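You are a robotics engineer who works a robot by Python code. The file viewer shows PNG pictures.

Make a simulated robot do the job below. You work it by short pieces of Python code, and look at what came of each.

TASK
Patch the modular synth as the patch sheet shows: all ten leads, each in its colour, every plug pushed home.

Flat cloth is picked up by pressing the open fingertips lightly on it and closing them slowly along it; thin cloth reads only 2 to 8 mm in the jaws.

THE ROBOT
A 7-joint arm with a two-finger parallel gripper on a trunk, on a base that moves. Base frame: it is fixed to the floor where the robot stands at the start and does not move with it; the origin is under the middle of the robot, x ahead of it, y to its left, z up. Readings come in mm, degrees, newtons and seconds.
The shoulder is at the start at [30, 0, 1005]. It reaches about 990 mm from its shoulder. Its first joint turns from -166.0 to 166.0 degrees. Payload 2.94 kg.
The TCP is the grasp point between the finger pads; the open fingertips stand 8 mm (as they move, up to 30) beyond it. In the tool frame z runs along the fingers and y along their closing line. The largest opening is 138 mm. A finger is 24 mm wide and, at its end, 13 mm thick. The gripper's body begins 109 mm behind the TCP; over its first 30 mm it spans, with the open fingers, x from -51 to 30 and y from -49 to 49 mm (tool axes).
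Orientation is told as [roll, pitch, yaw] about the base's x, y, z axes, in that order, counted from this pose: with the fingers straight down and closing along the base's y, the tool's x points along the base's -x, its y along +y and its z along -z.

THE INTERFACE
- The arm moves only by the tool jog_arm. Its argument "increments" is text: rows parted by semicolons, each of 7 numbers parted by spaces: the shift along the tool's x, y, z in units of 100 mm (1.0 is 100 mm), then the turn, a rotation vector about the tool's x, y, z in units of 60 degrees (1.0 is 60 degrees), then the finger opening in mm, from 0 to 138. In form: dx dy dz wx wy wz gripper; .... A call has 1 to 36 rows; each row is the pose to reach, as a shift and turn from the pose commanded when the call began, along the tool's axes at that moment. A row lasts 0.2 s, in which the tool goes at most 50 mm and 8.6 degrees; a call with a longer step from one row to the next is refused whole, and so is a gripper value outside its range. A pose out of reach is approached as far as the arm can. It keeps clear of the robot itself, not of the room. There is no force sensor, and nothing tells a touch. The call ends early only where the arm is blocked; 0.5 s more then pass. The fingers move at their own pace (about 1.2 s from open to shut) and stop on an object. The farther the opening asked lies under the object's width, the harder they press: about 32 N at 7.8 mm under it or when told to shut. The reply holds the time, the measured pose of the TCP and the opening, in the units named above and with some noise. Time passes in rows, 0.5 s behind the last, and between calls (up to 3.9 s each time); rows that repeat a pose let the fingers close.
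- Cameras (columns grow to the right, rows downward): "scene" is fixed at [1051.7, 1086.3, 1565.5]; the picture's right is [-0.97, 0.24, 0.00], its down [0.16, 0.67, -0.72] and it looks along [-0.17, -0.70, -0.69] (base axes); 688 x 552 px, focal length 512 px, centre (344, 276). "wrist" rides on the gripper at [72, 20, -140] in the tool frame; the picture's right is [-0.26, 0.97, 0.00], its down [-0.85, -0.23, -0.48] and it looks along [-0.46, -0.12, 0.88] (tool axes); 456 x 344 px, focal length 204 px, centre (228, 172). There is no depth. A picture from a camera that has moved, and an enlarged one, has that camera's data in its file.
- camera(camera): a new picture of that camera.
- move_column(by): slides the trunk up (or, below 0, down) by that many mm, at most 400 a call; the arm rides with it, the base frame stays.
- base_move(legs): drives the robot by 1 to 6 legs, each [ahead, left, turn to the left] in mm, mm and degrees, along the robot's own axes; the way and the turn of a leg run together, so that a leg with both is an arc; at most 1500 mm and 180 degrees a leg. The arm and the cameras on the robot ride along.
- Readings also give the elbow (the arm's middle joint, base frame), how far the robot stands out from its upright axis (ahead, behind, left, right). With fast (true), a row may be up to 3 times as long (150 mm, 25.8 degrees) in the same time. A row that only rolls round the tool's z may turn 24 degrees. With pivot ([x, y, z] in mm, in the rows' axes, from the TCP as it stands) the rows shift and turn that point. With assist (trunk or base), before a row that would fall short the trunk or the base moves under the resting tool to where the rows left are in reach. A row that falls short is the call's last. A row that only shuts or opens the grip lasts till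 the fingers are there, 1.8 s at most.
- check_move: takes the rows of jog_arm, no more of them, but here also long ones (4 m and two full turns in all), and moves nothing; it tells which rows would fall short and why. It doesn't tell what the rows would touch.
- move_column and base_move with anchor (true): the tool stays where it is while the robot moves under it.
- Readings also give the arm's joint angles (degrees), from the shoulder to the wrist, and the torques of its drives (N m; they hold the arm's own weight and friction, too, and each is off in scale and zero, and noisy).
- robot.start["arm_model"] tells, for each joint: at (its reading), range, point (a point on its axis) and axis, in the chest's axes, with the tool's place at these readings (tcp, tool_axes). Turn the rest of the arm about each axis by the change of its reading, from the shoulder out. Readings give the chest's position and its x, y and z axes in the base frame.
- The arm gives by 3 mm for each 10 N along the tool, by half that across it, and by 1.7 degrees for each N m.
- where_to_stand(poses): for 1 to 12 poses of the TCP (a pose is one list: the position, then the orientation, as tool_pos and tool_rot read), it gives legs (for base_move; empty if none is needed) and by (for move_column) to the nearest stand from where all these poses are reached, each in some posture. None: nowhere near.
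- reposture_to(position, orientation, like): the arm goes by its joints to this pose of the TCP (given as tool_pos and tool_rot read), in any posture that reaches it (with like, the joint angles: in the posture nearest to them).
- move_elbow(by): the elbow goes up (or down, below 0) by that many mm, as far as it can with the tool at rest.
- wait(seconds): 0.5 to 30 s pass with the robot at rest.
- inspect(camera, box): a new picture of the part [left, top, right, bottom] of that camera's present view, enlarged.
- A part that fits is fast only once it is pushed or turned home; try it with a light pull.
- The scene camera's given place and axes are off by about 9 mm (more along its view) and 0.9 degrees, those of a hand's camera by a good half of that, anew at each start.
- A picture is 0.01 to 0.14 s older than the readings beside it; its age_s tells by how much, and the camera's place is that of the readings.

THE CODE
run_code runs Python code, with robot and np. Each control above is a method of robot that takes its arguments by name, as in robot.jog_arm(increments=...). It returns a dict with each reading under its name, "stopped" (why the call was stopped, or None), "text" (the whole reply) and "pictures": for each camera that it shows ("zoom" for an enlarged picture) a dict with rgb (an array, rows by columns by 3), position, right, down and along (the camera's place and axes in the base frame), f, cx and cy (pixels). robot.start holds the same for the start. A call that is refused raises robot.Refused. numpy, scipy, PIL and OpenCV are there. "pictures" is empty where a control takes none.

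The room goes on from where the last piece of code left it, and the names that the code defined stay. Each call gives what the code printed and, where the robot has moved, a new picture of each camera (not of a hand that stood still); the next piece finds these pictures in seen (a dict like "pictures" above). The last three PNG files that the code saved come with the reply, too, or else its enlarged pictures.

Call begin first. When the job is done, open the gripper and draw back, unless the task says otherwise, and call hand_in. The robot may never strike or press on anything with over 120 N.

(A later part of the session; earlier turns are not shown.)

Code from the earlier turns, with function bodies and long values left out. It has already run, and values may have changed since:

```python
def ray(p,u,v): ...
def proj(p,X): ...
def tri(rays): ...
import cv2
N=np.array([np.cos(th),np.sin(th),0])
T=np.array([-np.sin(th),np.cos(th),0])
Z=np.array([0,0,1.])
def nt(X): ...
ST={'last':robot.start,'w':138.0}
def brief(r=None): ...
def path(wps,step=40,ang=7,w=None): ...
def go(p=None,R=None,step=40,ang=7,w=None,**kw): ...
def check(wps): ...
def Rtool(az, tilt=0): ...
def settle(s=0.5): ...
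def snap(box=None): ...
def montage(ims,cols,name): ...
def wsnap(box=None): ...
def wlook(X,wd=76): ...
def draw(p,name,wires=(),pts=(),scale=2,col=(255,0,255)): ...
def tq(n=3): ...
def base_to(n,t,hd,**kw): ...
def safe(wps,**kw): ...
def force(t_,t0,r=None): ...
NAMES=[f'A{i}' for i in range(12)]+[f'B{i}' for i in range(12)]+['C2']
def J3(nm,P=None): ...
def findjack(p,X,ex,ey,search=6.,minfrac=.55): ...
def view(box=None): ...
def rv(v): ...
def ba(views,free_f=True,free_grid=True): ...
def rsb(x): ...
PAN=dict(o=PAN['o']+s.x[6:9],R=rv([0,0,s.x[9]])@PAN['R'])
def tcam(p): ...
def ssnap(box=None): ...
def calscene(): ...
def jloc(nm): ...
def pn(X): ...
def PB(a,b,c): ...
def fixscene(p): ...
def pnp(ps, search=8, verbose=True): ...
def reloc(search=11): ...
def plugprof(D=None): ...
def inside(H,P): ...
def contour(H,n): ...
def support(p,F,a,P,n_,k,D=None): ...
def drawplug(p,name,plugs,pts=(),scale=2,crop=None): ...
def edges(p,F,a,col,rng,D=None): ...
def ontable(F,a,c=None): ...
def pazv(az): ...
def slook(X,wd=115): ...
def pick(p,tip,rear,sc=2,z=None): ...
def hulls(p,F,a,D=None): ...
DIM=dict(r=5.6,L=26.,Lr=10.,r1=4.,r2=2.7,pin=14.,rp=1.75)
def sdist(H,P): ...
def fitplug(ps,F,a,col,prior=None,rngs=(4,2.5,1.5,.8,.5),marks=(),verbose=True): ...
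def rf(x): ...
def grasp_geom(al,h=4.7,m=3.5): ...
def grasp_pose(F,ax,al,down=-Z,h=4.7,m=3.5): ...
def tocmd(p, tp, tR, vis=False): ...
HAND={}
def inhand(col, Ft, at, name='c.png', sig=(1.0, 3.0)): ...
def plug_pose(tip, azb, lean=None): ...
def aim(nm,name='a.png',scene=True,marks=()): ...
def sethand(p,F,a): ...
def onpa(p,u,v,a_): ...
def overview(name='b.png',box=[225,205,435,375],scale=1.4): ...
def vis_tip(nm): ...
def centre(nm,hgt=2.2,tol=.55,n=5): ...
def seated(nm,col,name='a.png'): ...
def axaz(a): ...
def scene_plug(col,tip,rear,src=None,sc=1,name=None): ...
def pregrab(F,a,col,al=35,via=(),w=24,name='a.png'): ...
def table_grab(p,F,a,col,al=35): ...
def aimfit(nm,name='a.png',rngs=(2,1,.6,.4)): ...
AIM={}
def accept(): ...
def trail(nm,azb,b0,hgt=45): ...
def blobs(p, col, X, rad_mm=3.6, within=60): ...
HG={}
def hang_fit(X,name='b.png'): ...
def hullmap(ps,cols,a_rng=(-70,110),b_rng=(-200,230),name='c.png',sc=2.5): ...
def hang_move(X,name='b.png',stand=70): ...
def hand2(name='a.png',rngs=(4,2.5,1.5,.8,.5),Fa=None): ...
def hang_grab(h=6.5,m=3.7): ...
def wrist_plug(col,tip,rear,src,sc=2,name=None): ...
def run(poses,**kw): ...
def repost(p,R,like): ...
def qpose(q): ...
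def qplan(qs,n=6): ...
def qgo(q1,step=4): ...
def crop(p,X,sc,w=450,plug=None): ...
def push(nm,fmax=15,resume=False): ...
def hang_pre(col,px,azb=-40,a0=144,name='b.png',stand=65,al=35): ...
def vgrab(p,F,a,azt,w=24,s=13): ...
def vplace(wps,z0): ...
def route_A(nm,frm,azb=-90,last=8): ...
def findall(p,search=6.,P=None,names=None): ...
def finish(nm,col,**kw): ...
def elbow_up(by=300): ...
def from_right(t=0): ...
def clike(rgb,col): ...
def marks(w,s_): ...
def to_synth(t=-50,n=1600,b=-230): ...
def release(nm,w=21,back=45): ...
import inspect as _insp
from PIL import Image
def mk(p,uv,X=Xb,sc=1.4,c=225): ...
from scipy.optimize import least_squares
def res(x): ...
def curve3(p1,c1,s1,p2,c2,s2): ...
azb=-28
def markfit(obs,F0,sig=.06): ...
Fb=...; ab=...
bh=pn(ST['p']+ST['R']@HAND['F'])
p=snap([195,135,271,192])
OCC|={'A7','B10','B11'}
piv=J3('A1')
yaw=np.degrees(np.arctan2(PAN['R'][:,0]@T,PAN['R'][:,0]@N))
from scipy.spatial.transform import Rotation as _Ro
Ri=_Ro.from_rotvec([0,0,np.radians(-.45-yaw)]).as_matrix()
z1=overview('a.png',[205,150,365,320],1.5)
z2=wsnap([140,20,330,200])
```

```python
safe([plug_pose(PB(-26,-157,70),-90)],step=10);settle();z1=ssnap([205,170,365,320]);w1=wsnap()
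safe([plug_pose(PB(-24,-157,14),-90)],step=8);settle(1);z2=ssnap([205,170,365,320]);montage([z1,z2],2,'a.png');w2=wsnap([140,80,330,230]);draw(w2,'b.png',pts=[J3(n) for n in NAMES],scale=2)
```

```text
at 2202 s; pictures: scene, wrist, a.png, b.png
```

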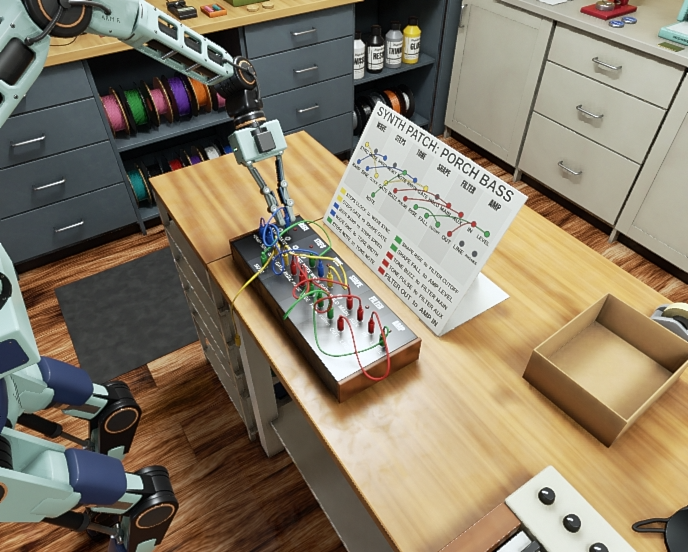

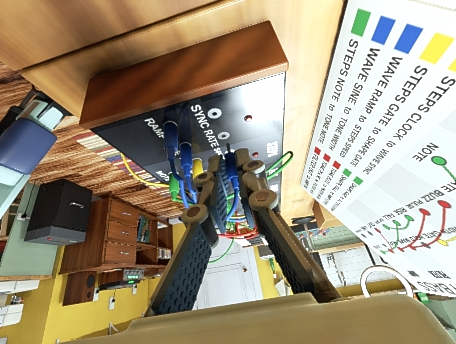

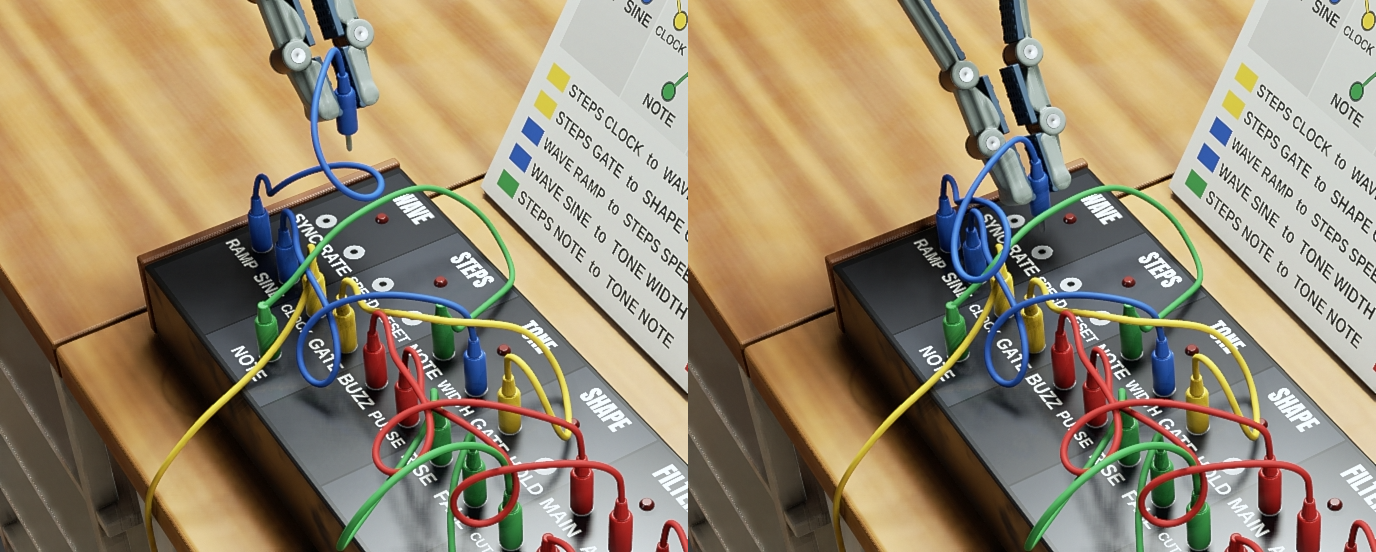

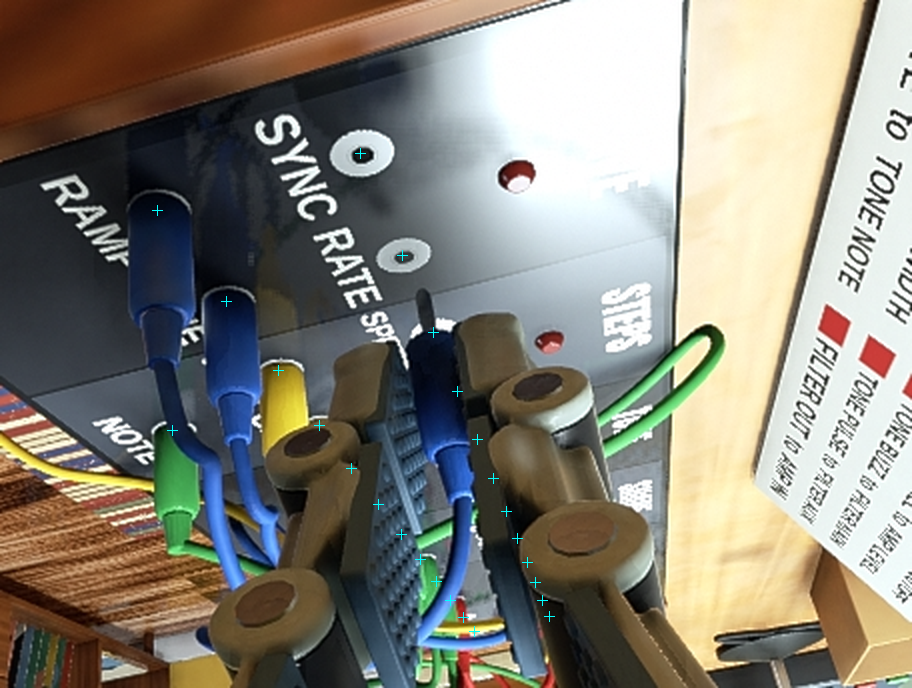

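```python
safe([plug_pose(PB(-22,-122,12),-90),plug_pose(J3('A2')+Z*8,-90)],step=6);settle(1);brief();aimfit('A2');z2=ssnap([225,190,355,310]);draw(z2,'b.png',pts=[J3('A2')],scale=1.3)
```

```text
t 2205.0 ntz [992.9  -66.16 911.  ] rot [-0.2, -35.0, 109.2] w 11.5 q [-23.4, 51.9, -12.3, 82.1, -27.9, 60.0, 122.2] stop None
pnp n 4 shift [-0.07 -0.32 -0.39] turn [-0.01 -0.   -0.15] med res 0.18
by hand model: tip [-0.45 -0.15  6.84] axis [  0.1  -0.1 -57.3]
fit F [ -21.09 -118.27   19.58] a [  6.   -2.7 -99.8] edges [21, 52] med 0.47
tip [0.74 0.36 5.81]
at 2205 s; pictures: scene, wrist, a.png, b.png
```

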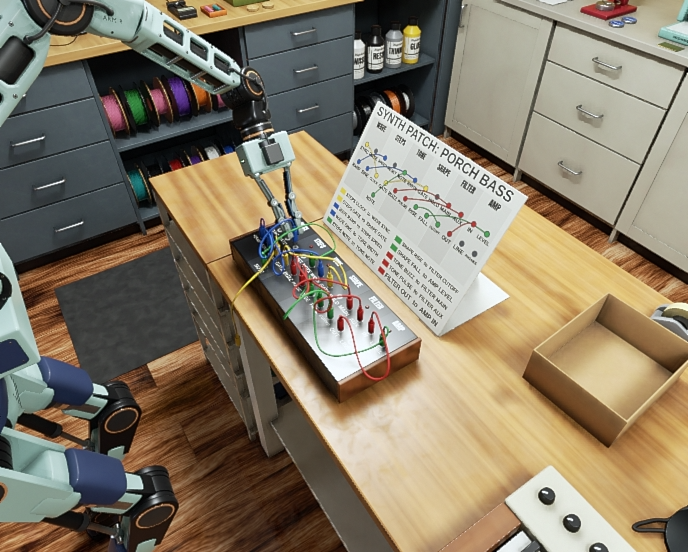

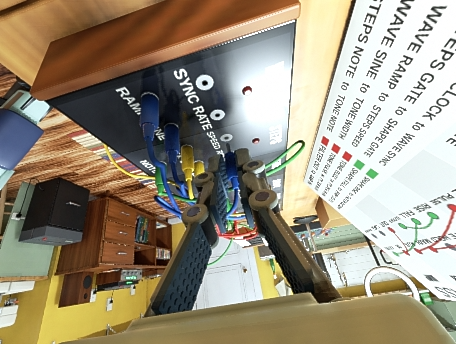

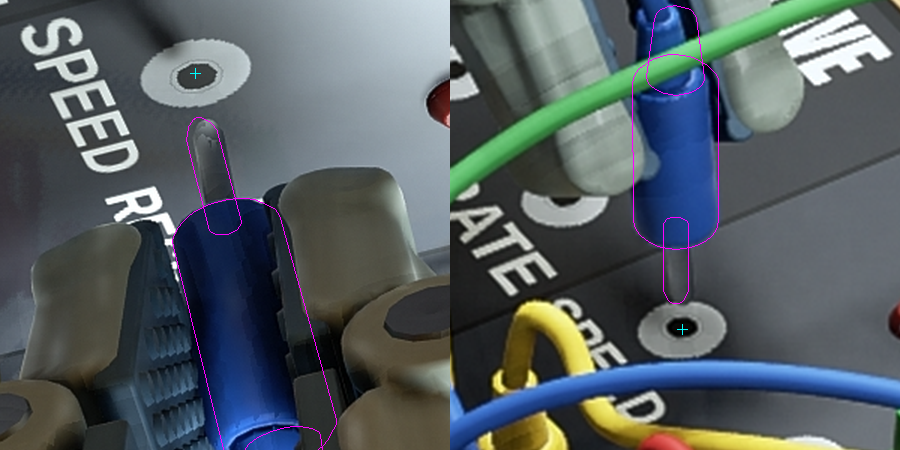

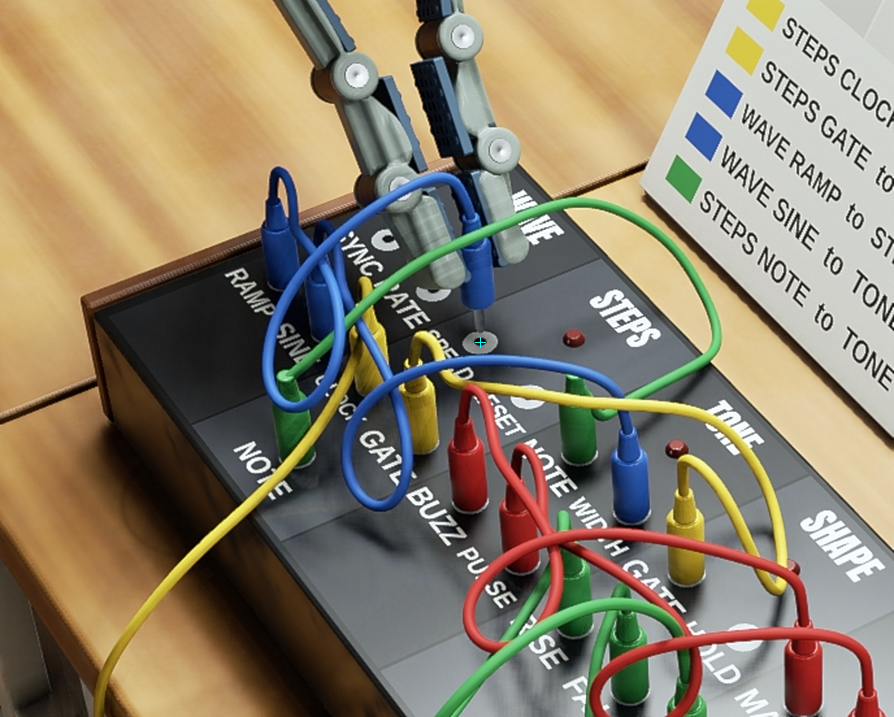

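```python
pz,ps_=AIM['pz'],AIM['ps'];u1,u2=marks((207,132),(676.5,291));Xs,e=tri([ray(pz,*u1),ray(ps_,*u2)])
Fh=pz['vp']+pz['vR']@HAND['F'];ah=pz['vR']@HAND['a']
print('sphere',(Xs-J3('A2'))@PAN['R'],e,'hand',(Fh+ah*(DIM['pin']-1.75)-J3('A2'))@PAN['R'])
F1=Xs-ah*(DIM['pin']-1.75)
montage([drawplug(pz,None,[(F1,ah)],pts=[J3('A2')],scale=1.5,crop=(AIM['F'],450,500)),drawplug(ps_,None,[(F1,ah)],pts=[J3('A2')],scale=2.5,crop=(AIM['F'],450,500))],2,'a.png')
```

```text
sphere [0.19 0.44 7.61] [0.2, 0.2] hand [-0.45 -0.14  8.59]
at 2205 s; pictures: a.png
```

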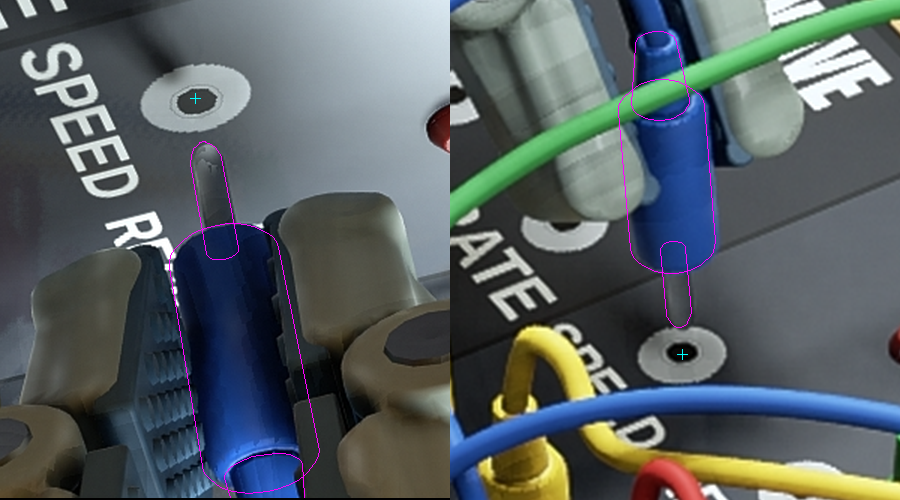

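```python
sethand(pz,F1,ah);finish('A2','b');z=overview('b.png',[215,180,375,330],1.5)
```

```text
hand [ 4.71 -0.29 36.42] 35.1
centre [0.19 0.4  5.91]
centre [0.66 0.02 1.98]
centre [-0.21 -0.45  2.93]
N/depth 1/-1.9 3/-3.9 4/-4.4 2/-7.2 5/-8.3 8/-8.9 7/-11.0 7/-13.1 9/-13.6 13/-13.8 tip [  0.25  -0.49 -13.76] f [ 1.38 -0.02 13.07]
pull 2.9 N, tip [  0.21  -0.96 -13.5 ]
pressed again 12.5 [  0.18  -0.93 -13.57]
A2 seat [-0.12  0.11  0.27] [  0.68   2.05 -57.26]
at 2238 s; pictures: scene, wrist, a.png, b.png
```

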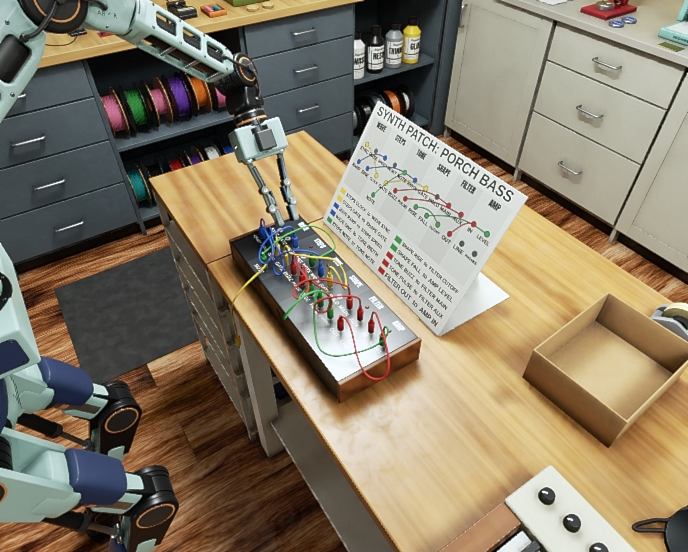

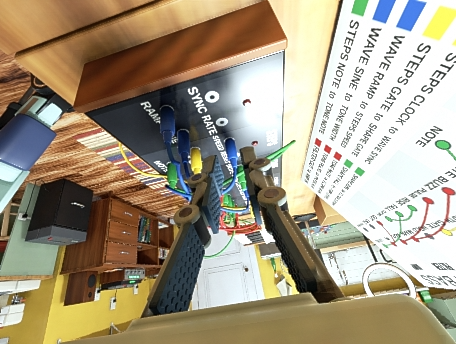

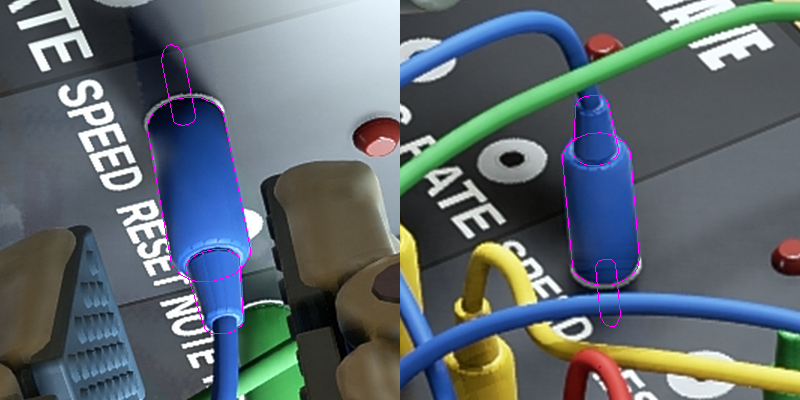

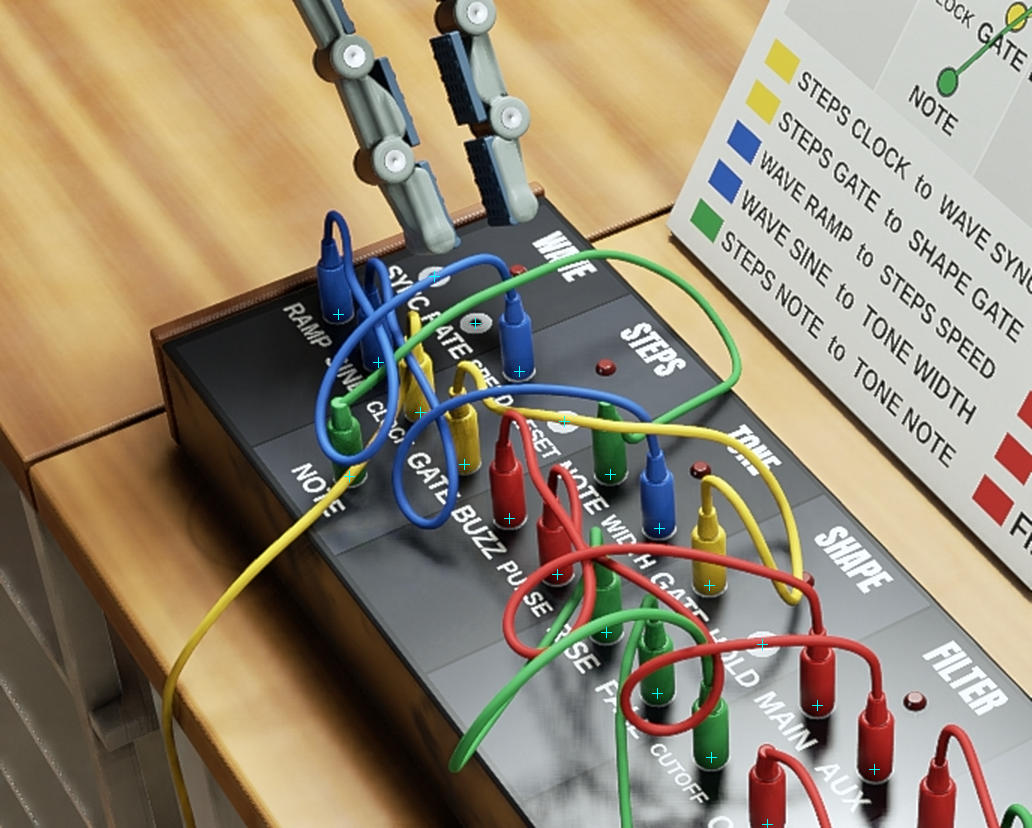

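```python
safe([(ST['p']-ST['R'][:,2]*45,None),(PB(60,-210,140),Rtool(95,35)),(PB(205,-170,110),Rtool(100,35))],step=20,w=40);settle()
base_to(1620,40,180,anchor=True);elbow_up();pw0=wsnap([190,0,290,75]);sf=ssnap([195,285,275,365])
b1=blobs(pw0,'y',PB(146,-100,-180));b2=blobs(sf,'y',PB(146,-100,-180));print(b1,b2)
Xy,e=tri([ray(pw0,*b1[0]),ray(sf,*b2[0])]);print(pn(Xy),e)
azb=-35;HG.update(col='y',azb=azb,al=35)
gp,gR=grasp_pose(Xy-Z*13,-Z,35,down=-pazv(azb),h=6);pre=gp+pazv(azb)*60
w=[(PB(225,pn(pre)[1],-10),Rtool(115,35)),(pre,gR)];t_=check(w+[(gp,gR)]);print(pn(pre),t_)
if 'every' in t_ and abs(pn(Xy)[0]-145)<15 and abs(pn(Xy)[1]+100)<40:
    run(path(w,step=25,w=40));settle(1);brief();hang_fit(Xy,'b.png')
```

```text
base [1619.62   40.53    0.  ] -180.0 None [444.0, 283.0, 354.0, 283.0] chest [1516.7, 575.6, 1150.7]
elbow [1442.63 -107.7  1443.9 ] [-45.5, 30.2, -6.1, 111.6, -31.2, 60.8, 140.6]
[array([220.26, 187.29])] [array([366.13, 392.53]), array([359.5, 357. ])]
[ 146.18 -102.89 -183.09] [0.0, 0.0]
[ 210.31 -147.24 -164.48] every row is in reach
t 2250.9 ntz [1224.49  -80.18  693.  ] rot [0.1, -35.0, 163.9] w 39.6 q [-87.0, 84.1, -41.7, 123.3, -43.7, -13.6, 153.3] stop None
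tri [ 146.05 -103.49 -179.05] [0.4, 0.4]
fit F [ 145.5  -103.75 -192.85] a [  -0.4   -0.9 -100. ] edges [73, 57] med 0.5
at 2251 s; pictures: scene, wrist, b.png
```

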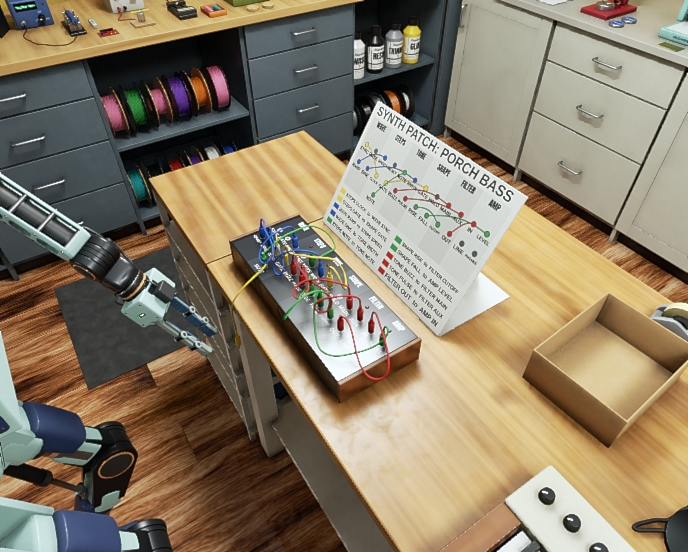

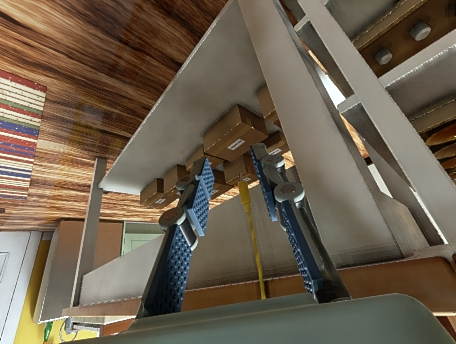

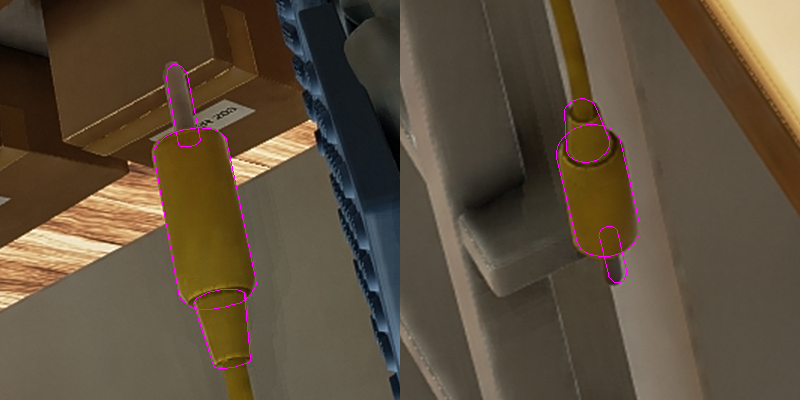

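```python
hang_grab()
bh=pn(ST['p']+ST['R']@HAND['F']);print(bh)
safe([plug_pose(PB(180,bh[1]-15,bh[2]+12),azb),plug_pose(PB(190,-125,-110),-48),plug_pose(PB(190,-130,-40),-62),plug_pose(PB(165,-135,35),-78),plug_pose(PB(130,-140,75),-85)],step=12,ang=4);settle();brief()
base_to(1575,-80,180,anchor=True);elbow_up()
p=snap([195,135,271,192]);drawplug(tcam(p),'a.png',[(HAND['F'],HAND['a'])],scale=1.5);z=ssnap([175,150,355,330]);draw(z,'b.png',pts=[J3('A0')],scale=1.4)
```

```text
in tool [ 5.05 -1.72 36.25] 37.1 want [ 3.94  0.45 36.08]
width 11.4
[ 146.94 -102.42 -192.86]
t 2264.3 ntz [1145.98  -90.28  977.2 ] rot [-0.1, -36.9, 114.3] w 11.4 q [-50.7, 40.0, -22.8, 96.1, -20.3, 65.1, 127.6] stop None
base [1573.19  -81.37    0.  ] -179.9 None [477.0, 283.0, 283.0, 283.0] chest [1513.1, 448.9, 1149.7]
elbow [1389.72 -198.06 1449.6 ] [-41.0, 28.4, -20.3, 116.7, -32.4, 53.8, 131.1]
at 2269 s; pictures: scene, wrist, a.png, b.png
```

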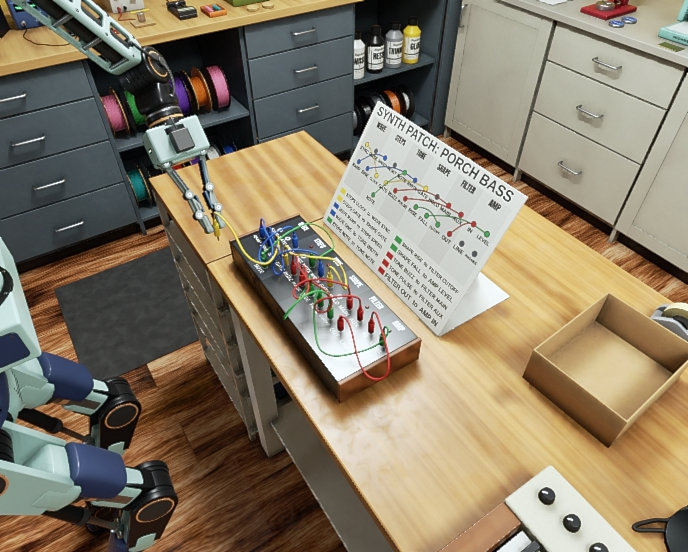

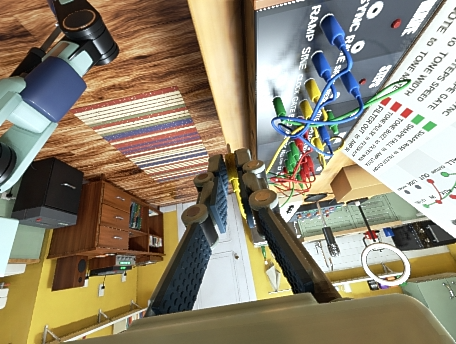

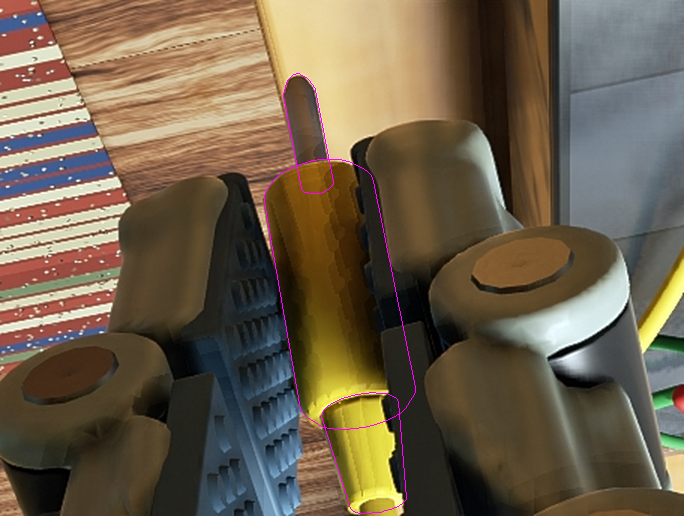

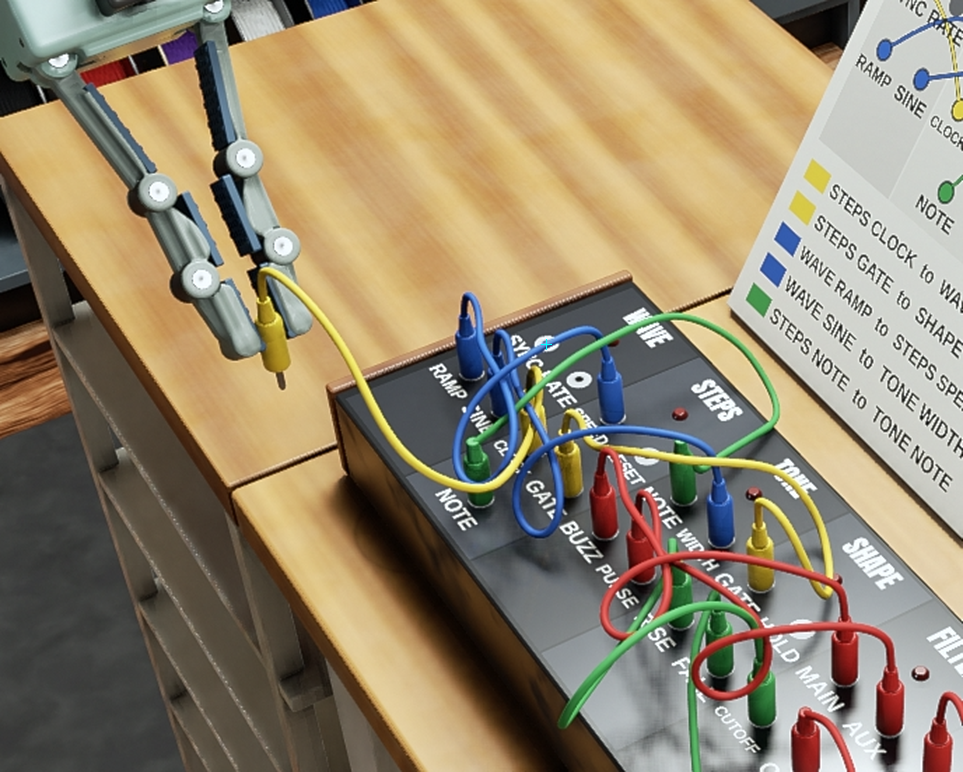

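```python
safe([plug_pose(PB(80,-160,95),-90),plug_pose(PB(40,-180,98),-90)],step=10,ang=4);settle(1);z1=ssnap([205,150,365,310]);print(force(tq(2),ST['t0']) if False else '')
safe([plug_pose(PB(0,-192,90),-90),plug_pose(PB(-21,-192,70),-90)],step=8,ang=4);settle(1);reloc(6);brief();z2=ssnap([205,150,365,310]);montage([z1,z2],2,'a.png');w2=wsnap([140,60,330,230]);draw(w2,'b.png',pts=[J3(n) for n in NAMES],scale=2)
```

```text
pnp n 2 shift [-0.7  -0.6   0.15] turn [0.   0.   0.04] med res 0.06
panel [1016.08   69.64  858.23] -0.5919312731687107
t 2277.5 ntz [ 993.44 -140.78  975.  ] rot [0.2, -36.9, 109.0] w 11.4 q [-31.7, 49.4, -16.1, 76.3, -23.7, 70.7, 121.1] stop None
at 2278 s; pictures: scene, wrist, a.png, b.png
```

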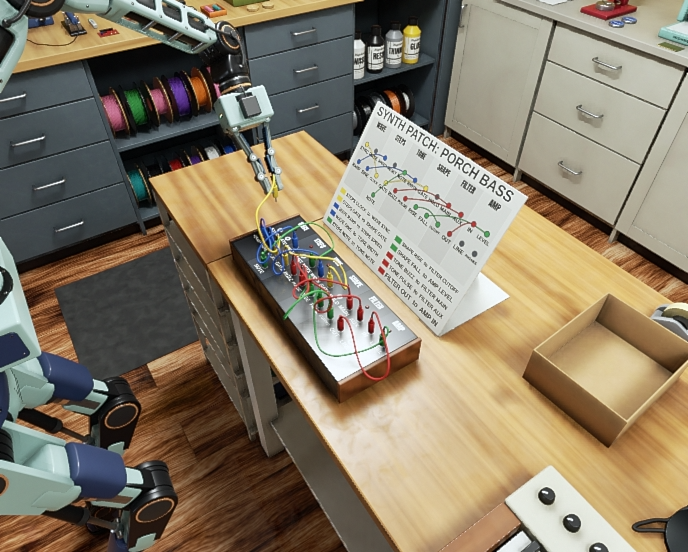

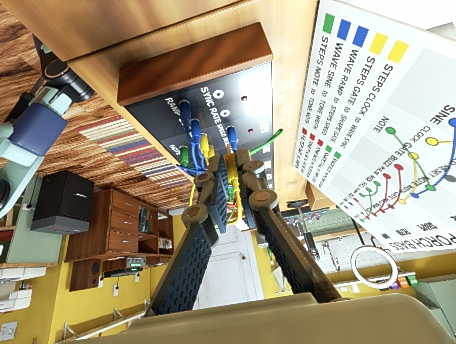

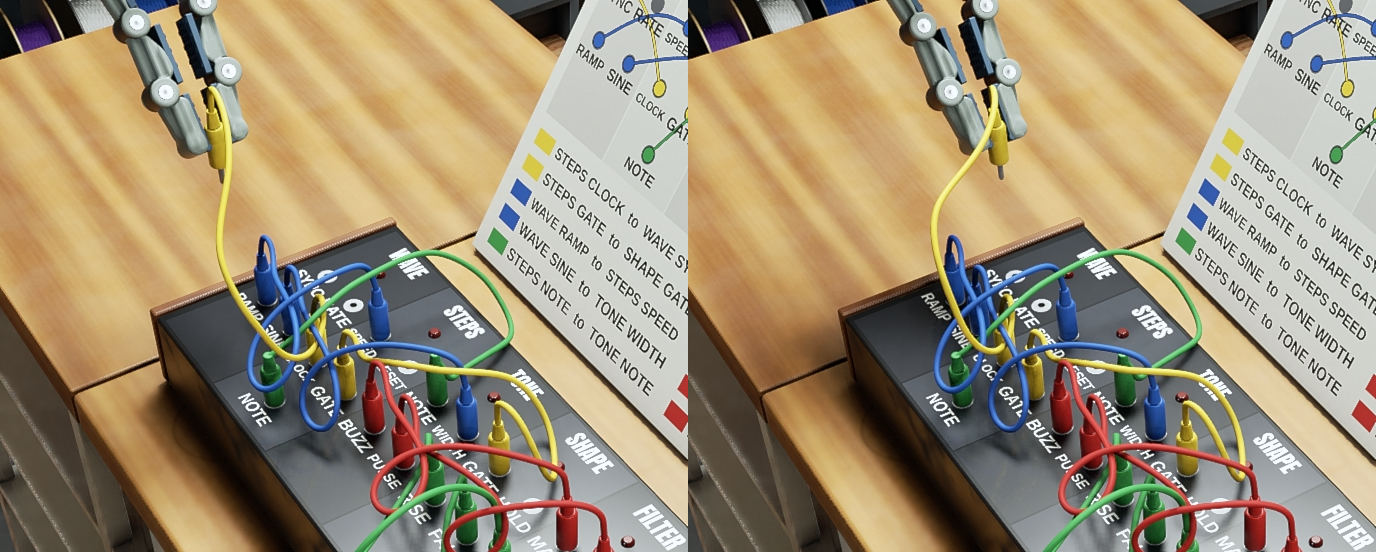

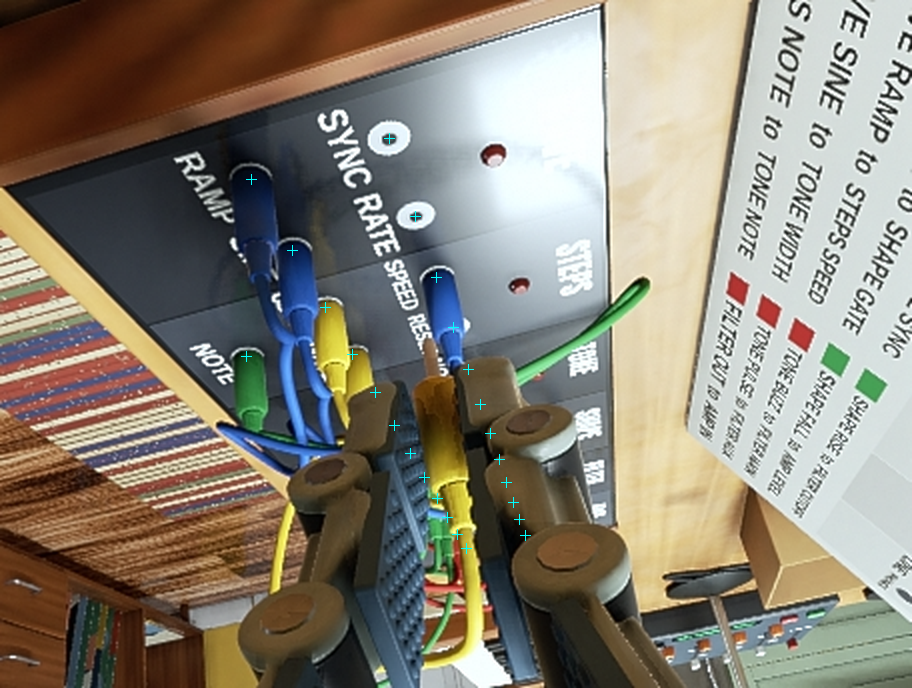

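```python
safe([plug_pose(J3('A0')+Z*30,-90),plug_pose(J3('A0')+Z*8,-90)],step=7);settle(1);brief();aimfit('A0')
pf=wsnap();pr_=wsnap([150,80,310,201]);pnp([pf,pr_],3)
def rect(p,a0,a1,b0,b1,res=.15):
    A,Bb=np.meshgrid(np.arange(a0,a1,res),np.arange(b0,b1,res),indexing='ij')
    X=PAN['o']+A.reshape(-1,1)*PAN['R'][:,0]+Bb.reshape(-1,1)*PAN['R'][:,1]
    U=proj(p,X).reshape(*A.shape,2).astype(np.float32)
    return cv2.remap(p['rgb'],U[...,0]-.5,U[...,1]-.5,cv2.INTER_CUBIC)
import cv2
Image.fromarray(rect(pr_,-90,60,-220,-130)).save('b.png')
```

```text
t 2281.3 ntz [ 993.13 -135.05  912.3 ] rot [0.2, -36.9, 109.0] w 11.4 q [-31.6, 55.0, -16.3, 77.5, -23.3, 64.6, 123.9] stop None
pnp n 2 shift [ 0.13 -0.74 -0.09] turn [-0. -0.  0.] med res 0.27
by hand model: tip [ 0.55 -0.41  8.77] axis [ -0.16  -0.23 -57.3 ]
fit F [ -20.19 -186.05   22.35] a [   0.3    0.4 -100. ] edges [16, 67] med 0.67
tip [0.85 1.   8.55]
pnp n 2 shift [ 0.11 -0.76 -0.1 ] turn [-0. -0.  0.] med res 0.19
at 2281 s; pictures: scene, wrist, a.png, b.png
```

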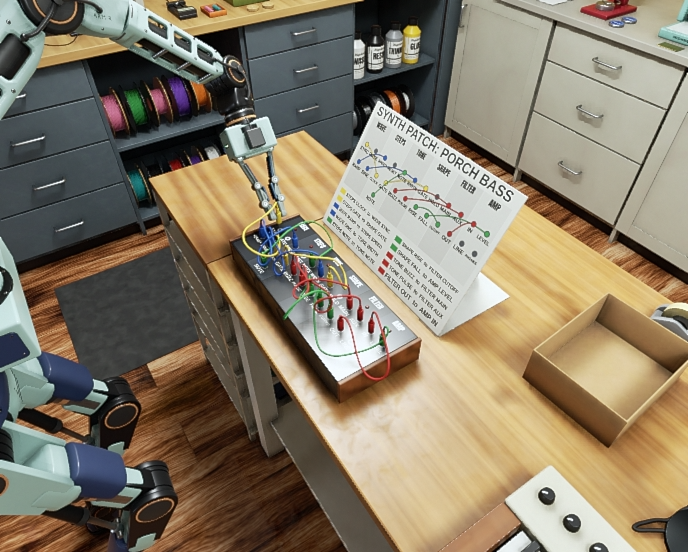

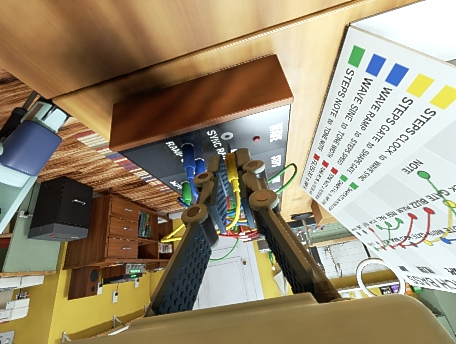

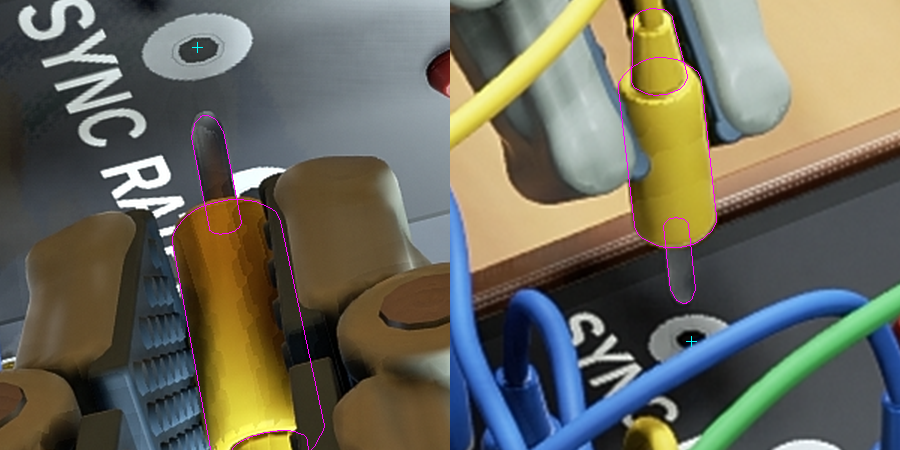

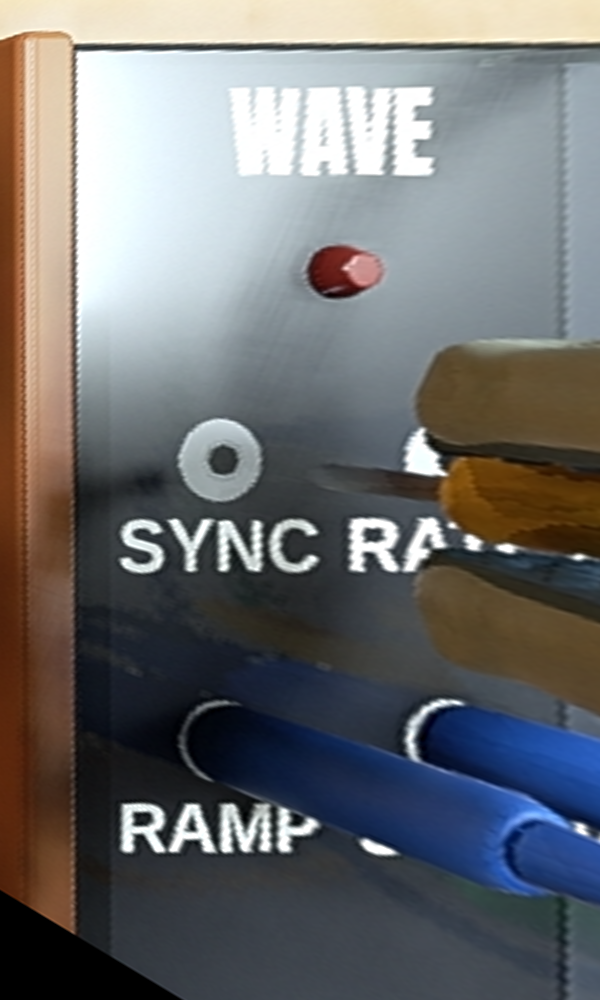

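```python
accept()
PATCH=[(-13.5,-3,-203.5,-188),(29,39.5,-203.5,-188),(-78,-62.5,-187,-154)]
def gr(im):
    g=cv2.cvtColor(im,cv2.COLOR_RGB2GRAY).astype(np.float32);return cv2.GaussianBlur(g,(0,0),2)-cv2.GaussianBlur(g,(0,0),14)
TPL=[gr(rect(pr_,a0-4.5,a1+4.5,b0-4.5,b1+4.5))[30:-30,30:-30] for a0,a1,b0,b1 in PATCH]
def track(p,verbose=False):
    ob=[]
    for (a0,a1,b0,b1),tp in zip(PATCH,TPL):
        im=gr(rect(p,a0-4.5,a1+4.5,b0-4.5,b1+4.5));r=cv2.matchTemplate(im,tp,cv2.TM_CCOEFF_NORMED);i,j=np.unravel_index(r.argmax(),r.shape)
        if verbose: print(round(float(r.max()),2),(i-30)*.15,(j-30)*.15)
        if r.max()<.6 or not(0<i<r.shape[0]-1 and 0<j<r.shape[1]-1): continue
        di=.5*(r[i-1,j]-r[i+1,j])/(r[i-1,j]-2*r[i,j]+r[i+1,j]);dj=.5*(r[i,j-1]-r[i,j+1])/(r[i,j-1]-2*r[i,j]+r[i,j+1])
        ac,bc=(a0+a1)/2,(b0+b1)/2;ob.append((PB(ac,bc,0),proj(p,PB(ac+(i+di-30)*.15,bc+(j+dj-30)*.15,0))))
    if len(ob)<2: raise RuntimeError('lettering not seen')
    c0=p['position'].copy();Rc0=np.stack([p[k] for k in('right','down','along')],1);piv=p['ep']+p['eR']@[0,0,40]
    def mk_(x):
        Rr=rv(x[3:]);Rc=Rr@Rc0;return dict(position=piv+Rr@(c0-piv)+x[:3],right=Rc[:,0],down=Rc[:,1],along=Rc[:,2],f=p['f'],cx=p['cx'],cy=p['cy'])
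    X=np.array([o[0] for o in ob]);U=np.array([o[1] for o in ob])
    s=least_squares(lambda x:np.r_[((proj(mk_(x),X)-U)/.35).ravel(),x[:3]/[5,5,1.5],x[3:]/[.1,.1,.3]],np.zeros(6))
    p['vR']=rv(s.x[3:])@p['eR'];p['vp']=piv+rv(s.x[3:])@(p['ep']-piv)+s.x[:3];p.update(mk_(s.x))
    if verbose: print('shift',s.x[:3]@PAN['R'],s.x[3:])
vis_tip_j=vis_tip
def vis_tip_t(nm):
    p=wsnap([150,80,310,201]);track(p);return (p['vp']+p['vR']@(HAND['F']+HAND['a']*DIM['pin'])-J3(nm))@PAN['R']
track(wsnap([150,80,310,201]),True);print(vis_tip_j('A0'),vis_tip_t('A0'))
go(ST['p']-Z*4,step=4);settle();print(vis_tip_j('A0'),vis_tip_t('A0'))
```

```text
hand [ 3.03  0.12 37.04] 36.7
1.0 -0.15 0.8999999999999999
1.0 0.0 0.8999999999999999
1.0 -0.15 0.8999999999999999
shift [ 0.11 -0.76 -0.1 ] [-0. -0. -0.]
[0.83 0.99 8.54] [0.83 0.97 8.55]
[0.64 1.52 4.2 ] [0.54 0.69 4.81]
at 2282 s; pictures: scene, wrist, 3525_zoom.png, 3529_zoom.png, 3530_zoom.png
```

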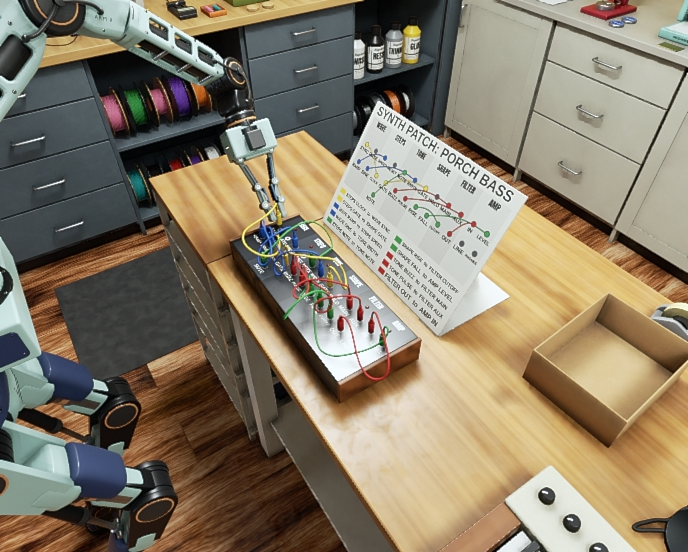

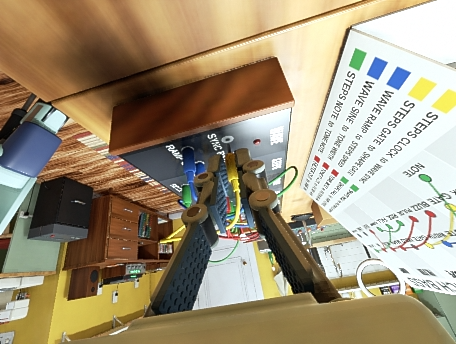

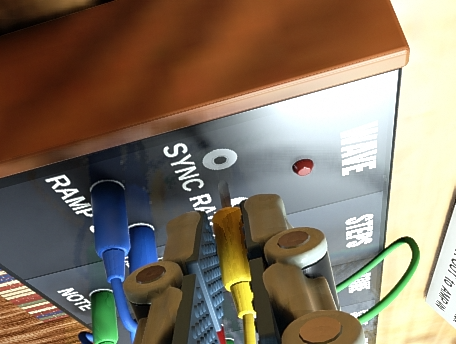

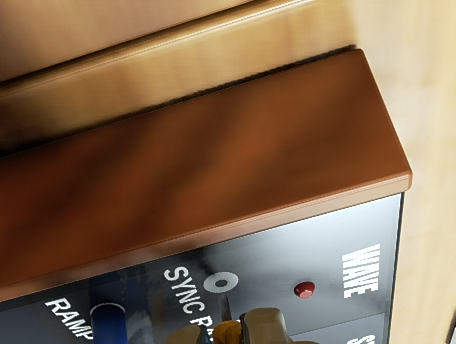

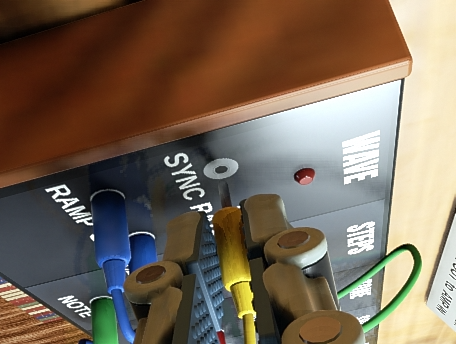

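```python
vis_tip=vis_tip_t
e=centre('A0');p=wsnap([150,80,310,201]);track(p);Fh=p['vp']+p['vR']@HAND['F'];ah=p['vR']@HAND['a']
ps_=slook(J3('A0')+Z*12);pz=wsnap([195,125,271,182])
for k in ('position','right','down','along'): pz[k]=p[k]
montage([drawplug(pz,None,[(Fh,ah)],pts=[J3('A0')],scale=1.5,crop=(Fh,450,450)),drawplug(ps_,None,[(Fh,ah)],pts=[J3('A0')],scale=2.5,crop=(Fh,450,450))],2,'a.png')
```

```text
centre [0.55 0.7  4.81]
centre [ 0.1  -0.15  2.25]
at 2283 s; pictures: scene, wrist, a.png
```

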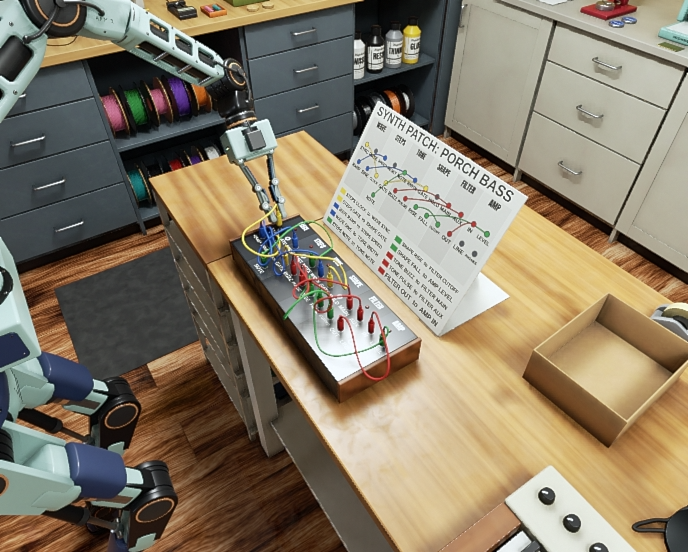

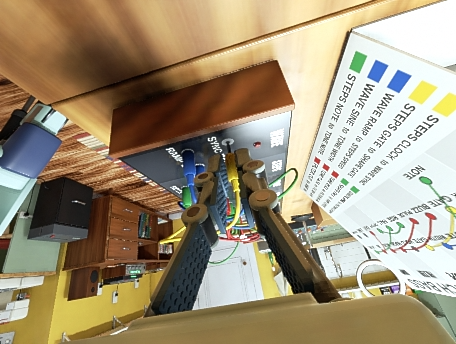

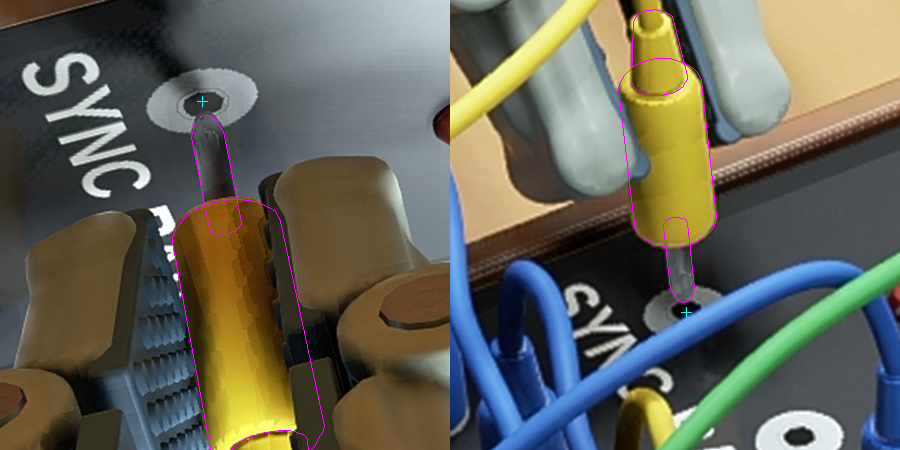

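```python
ok=push('A0');print(ok)
if ok:
    release('A0');OCC.add('A0')
    X=J3('A0');p=wsnap([150,80,310,201]);track(p,True);pz=wlook(X+Z*15,90)
    for k in ('position','right','down','along'): pz[k]=p[k]
    ps_=slook(X+Z*15);F1,a1=fitplug([pz,ps_],X,-Z,'y',rngs=(1.5,.8,.5),verbose=False);print('seat',(F1-X)@PAN['R'],a1@PAN['R']*57.3)
    montage([drawplug(pz,None,[(X,-Z)],scale=1.5,crop=(X+Z*15,400,400)),drawplug(ps_,None,[(X,-Z)],scale=2,crop=(X+Z*15,400,400))],2,'a.png')
z=overview('b.png',[215,180,375,330],1.5)
```

```text
centre [ 0.1  -0.15  2.25]
N/depth 1/-2.2 2/-3.6 2/-5.6 3/-7.2 5/-8.2 7/-8.9 7/-11.3 7/-13.6 9/-13.8 13/-13.8 tip [  0.03   0.5  -13.83] f [ 0.64 -0.06 13.16]
True
pull 5.7 N, tip [  0.05   0.41 -13.79]
pressed again 11.2 [  0.02   0.46 -13.79]
0.98 -1.2 -0.3
0.99 -1.5 -0.3
0.97 -0.8999999999999999 -0.3
shift [ 1.11 -0.56  0.57] [ 0.   -0.    0.01]
seat [-0.11  0.41  0.09] [ -0.28   1.26 -57.29]
at 2311 s; pictures: scene, wrist, a.png, b.png
```

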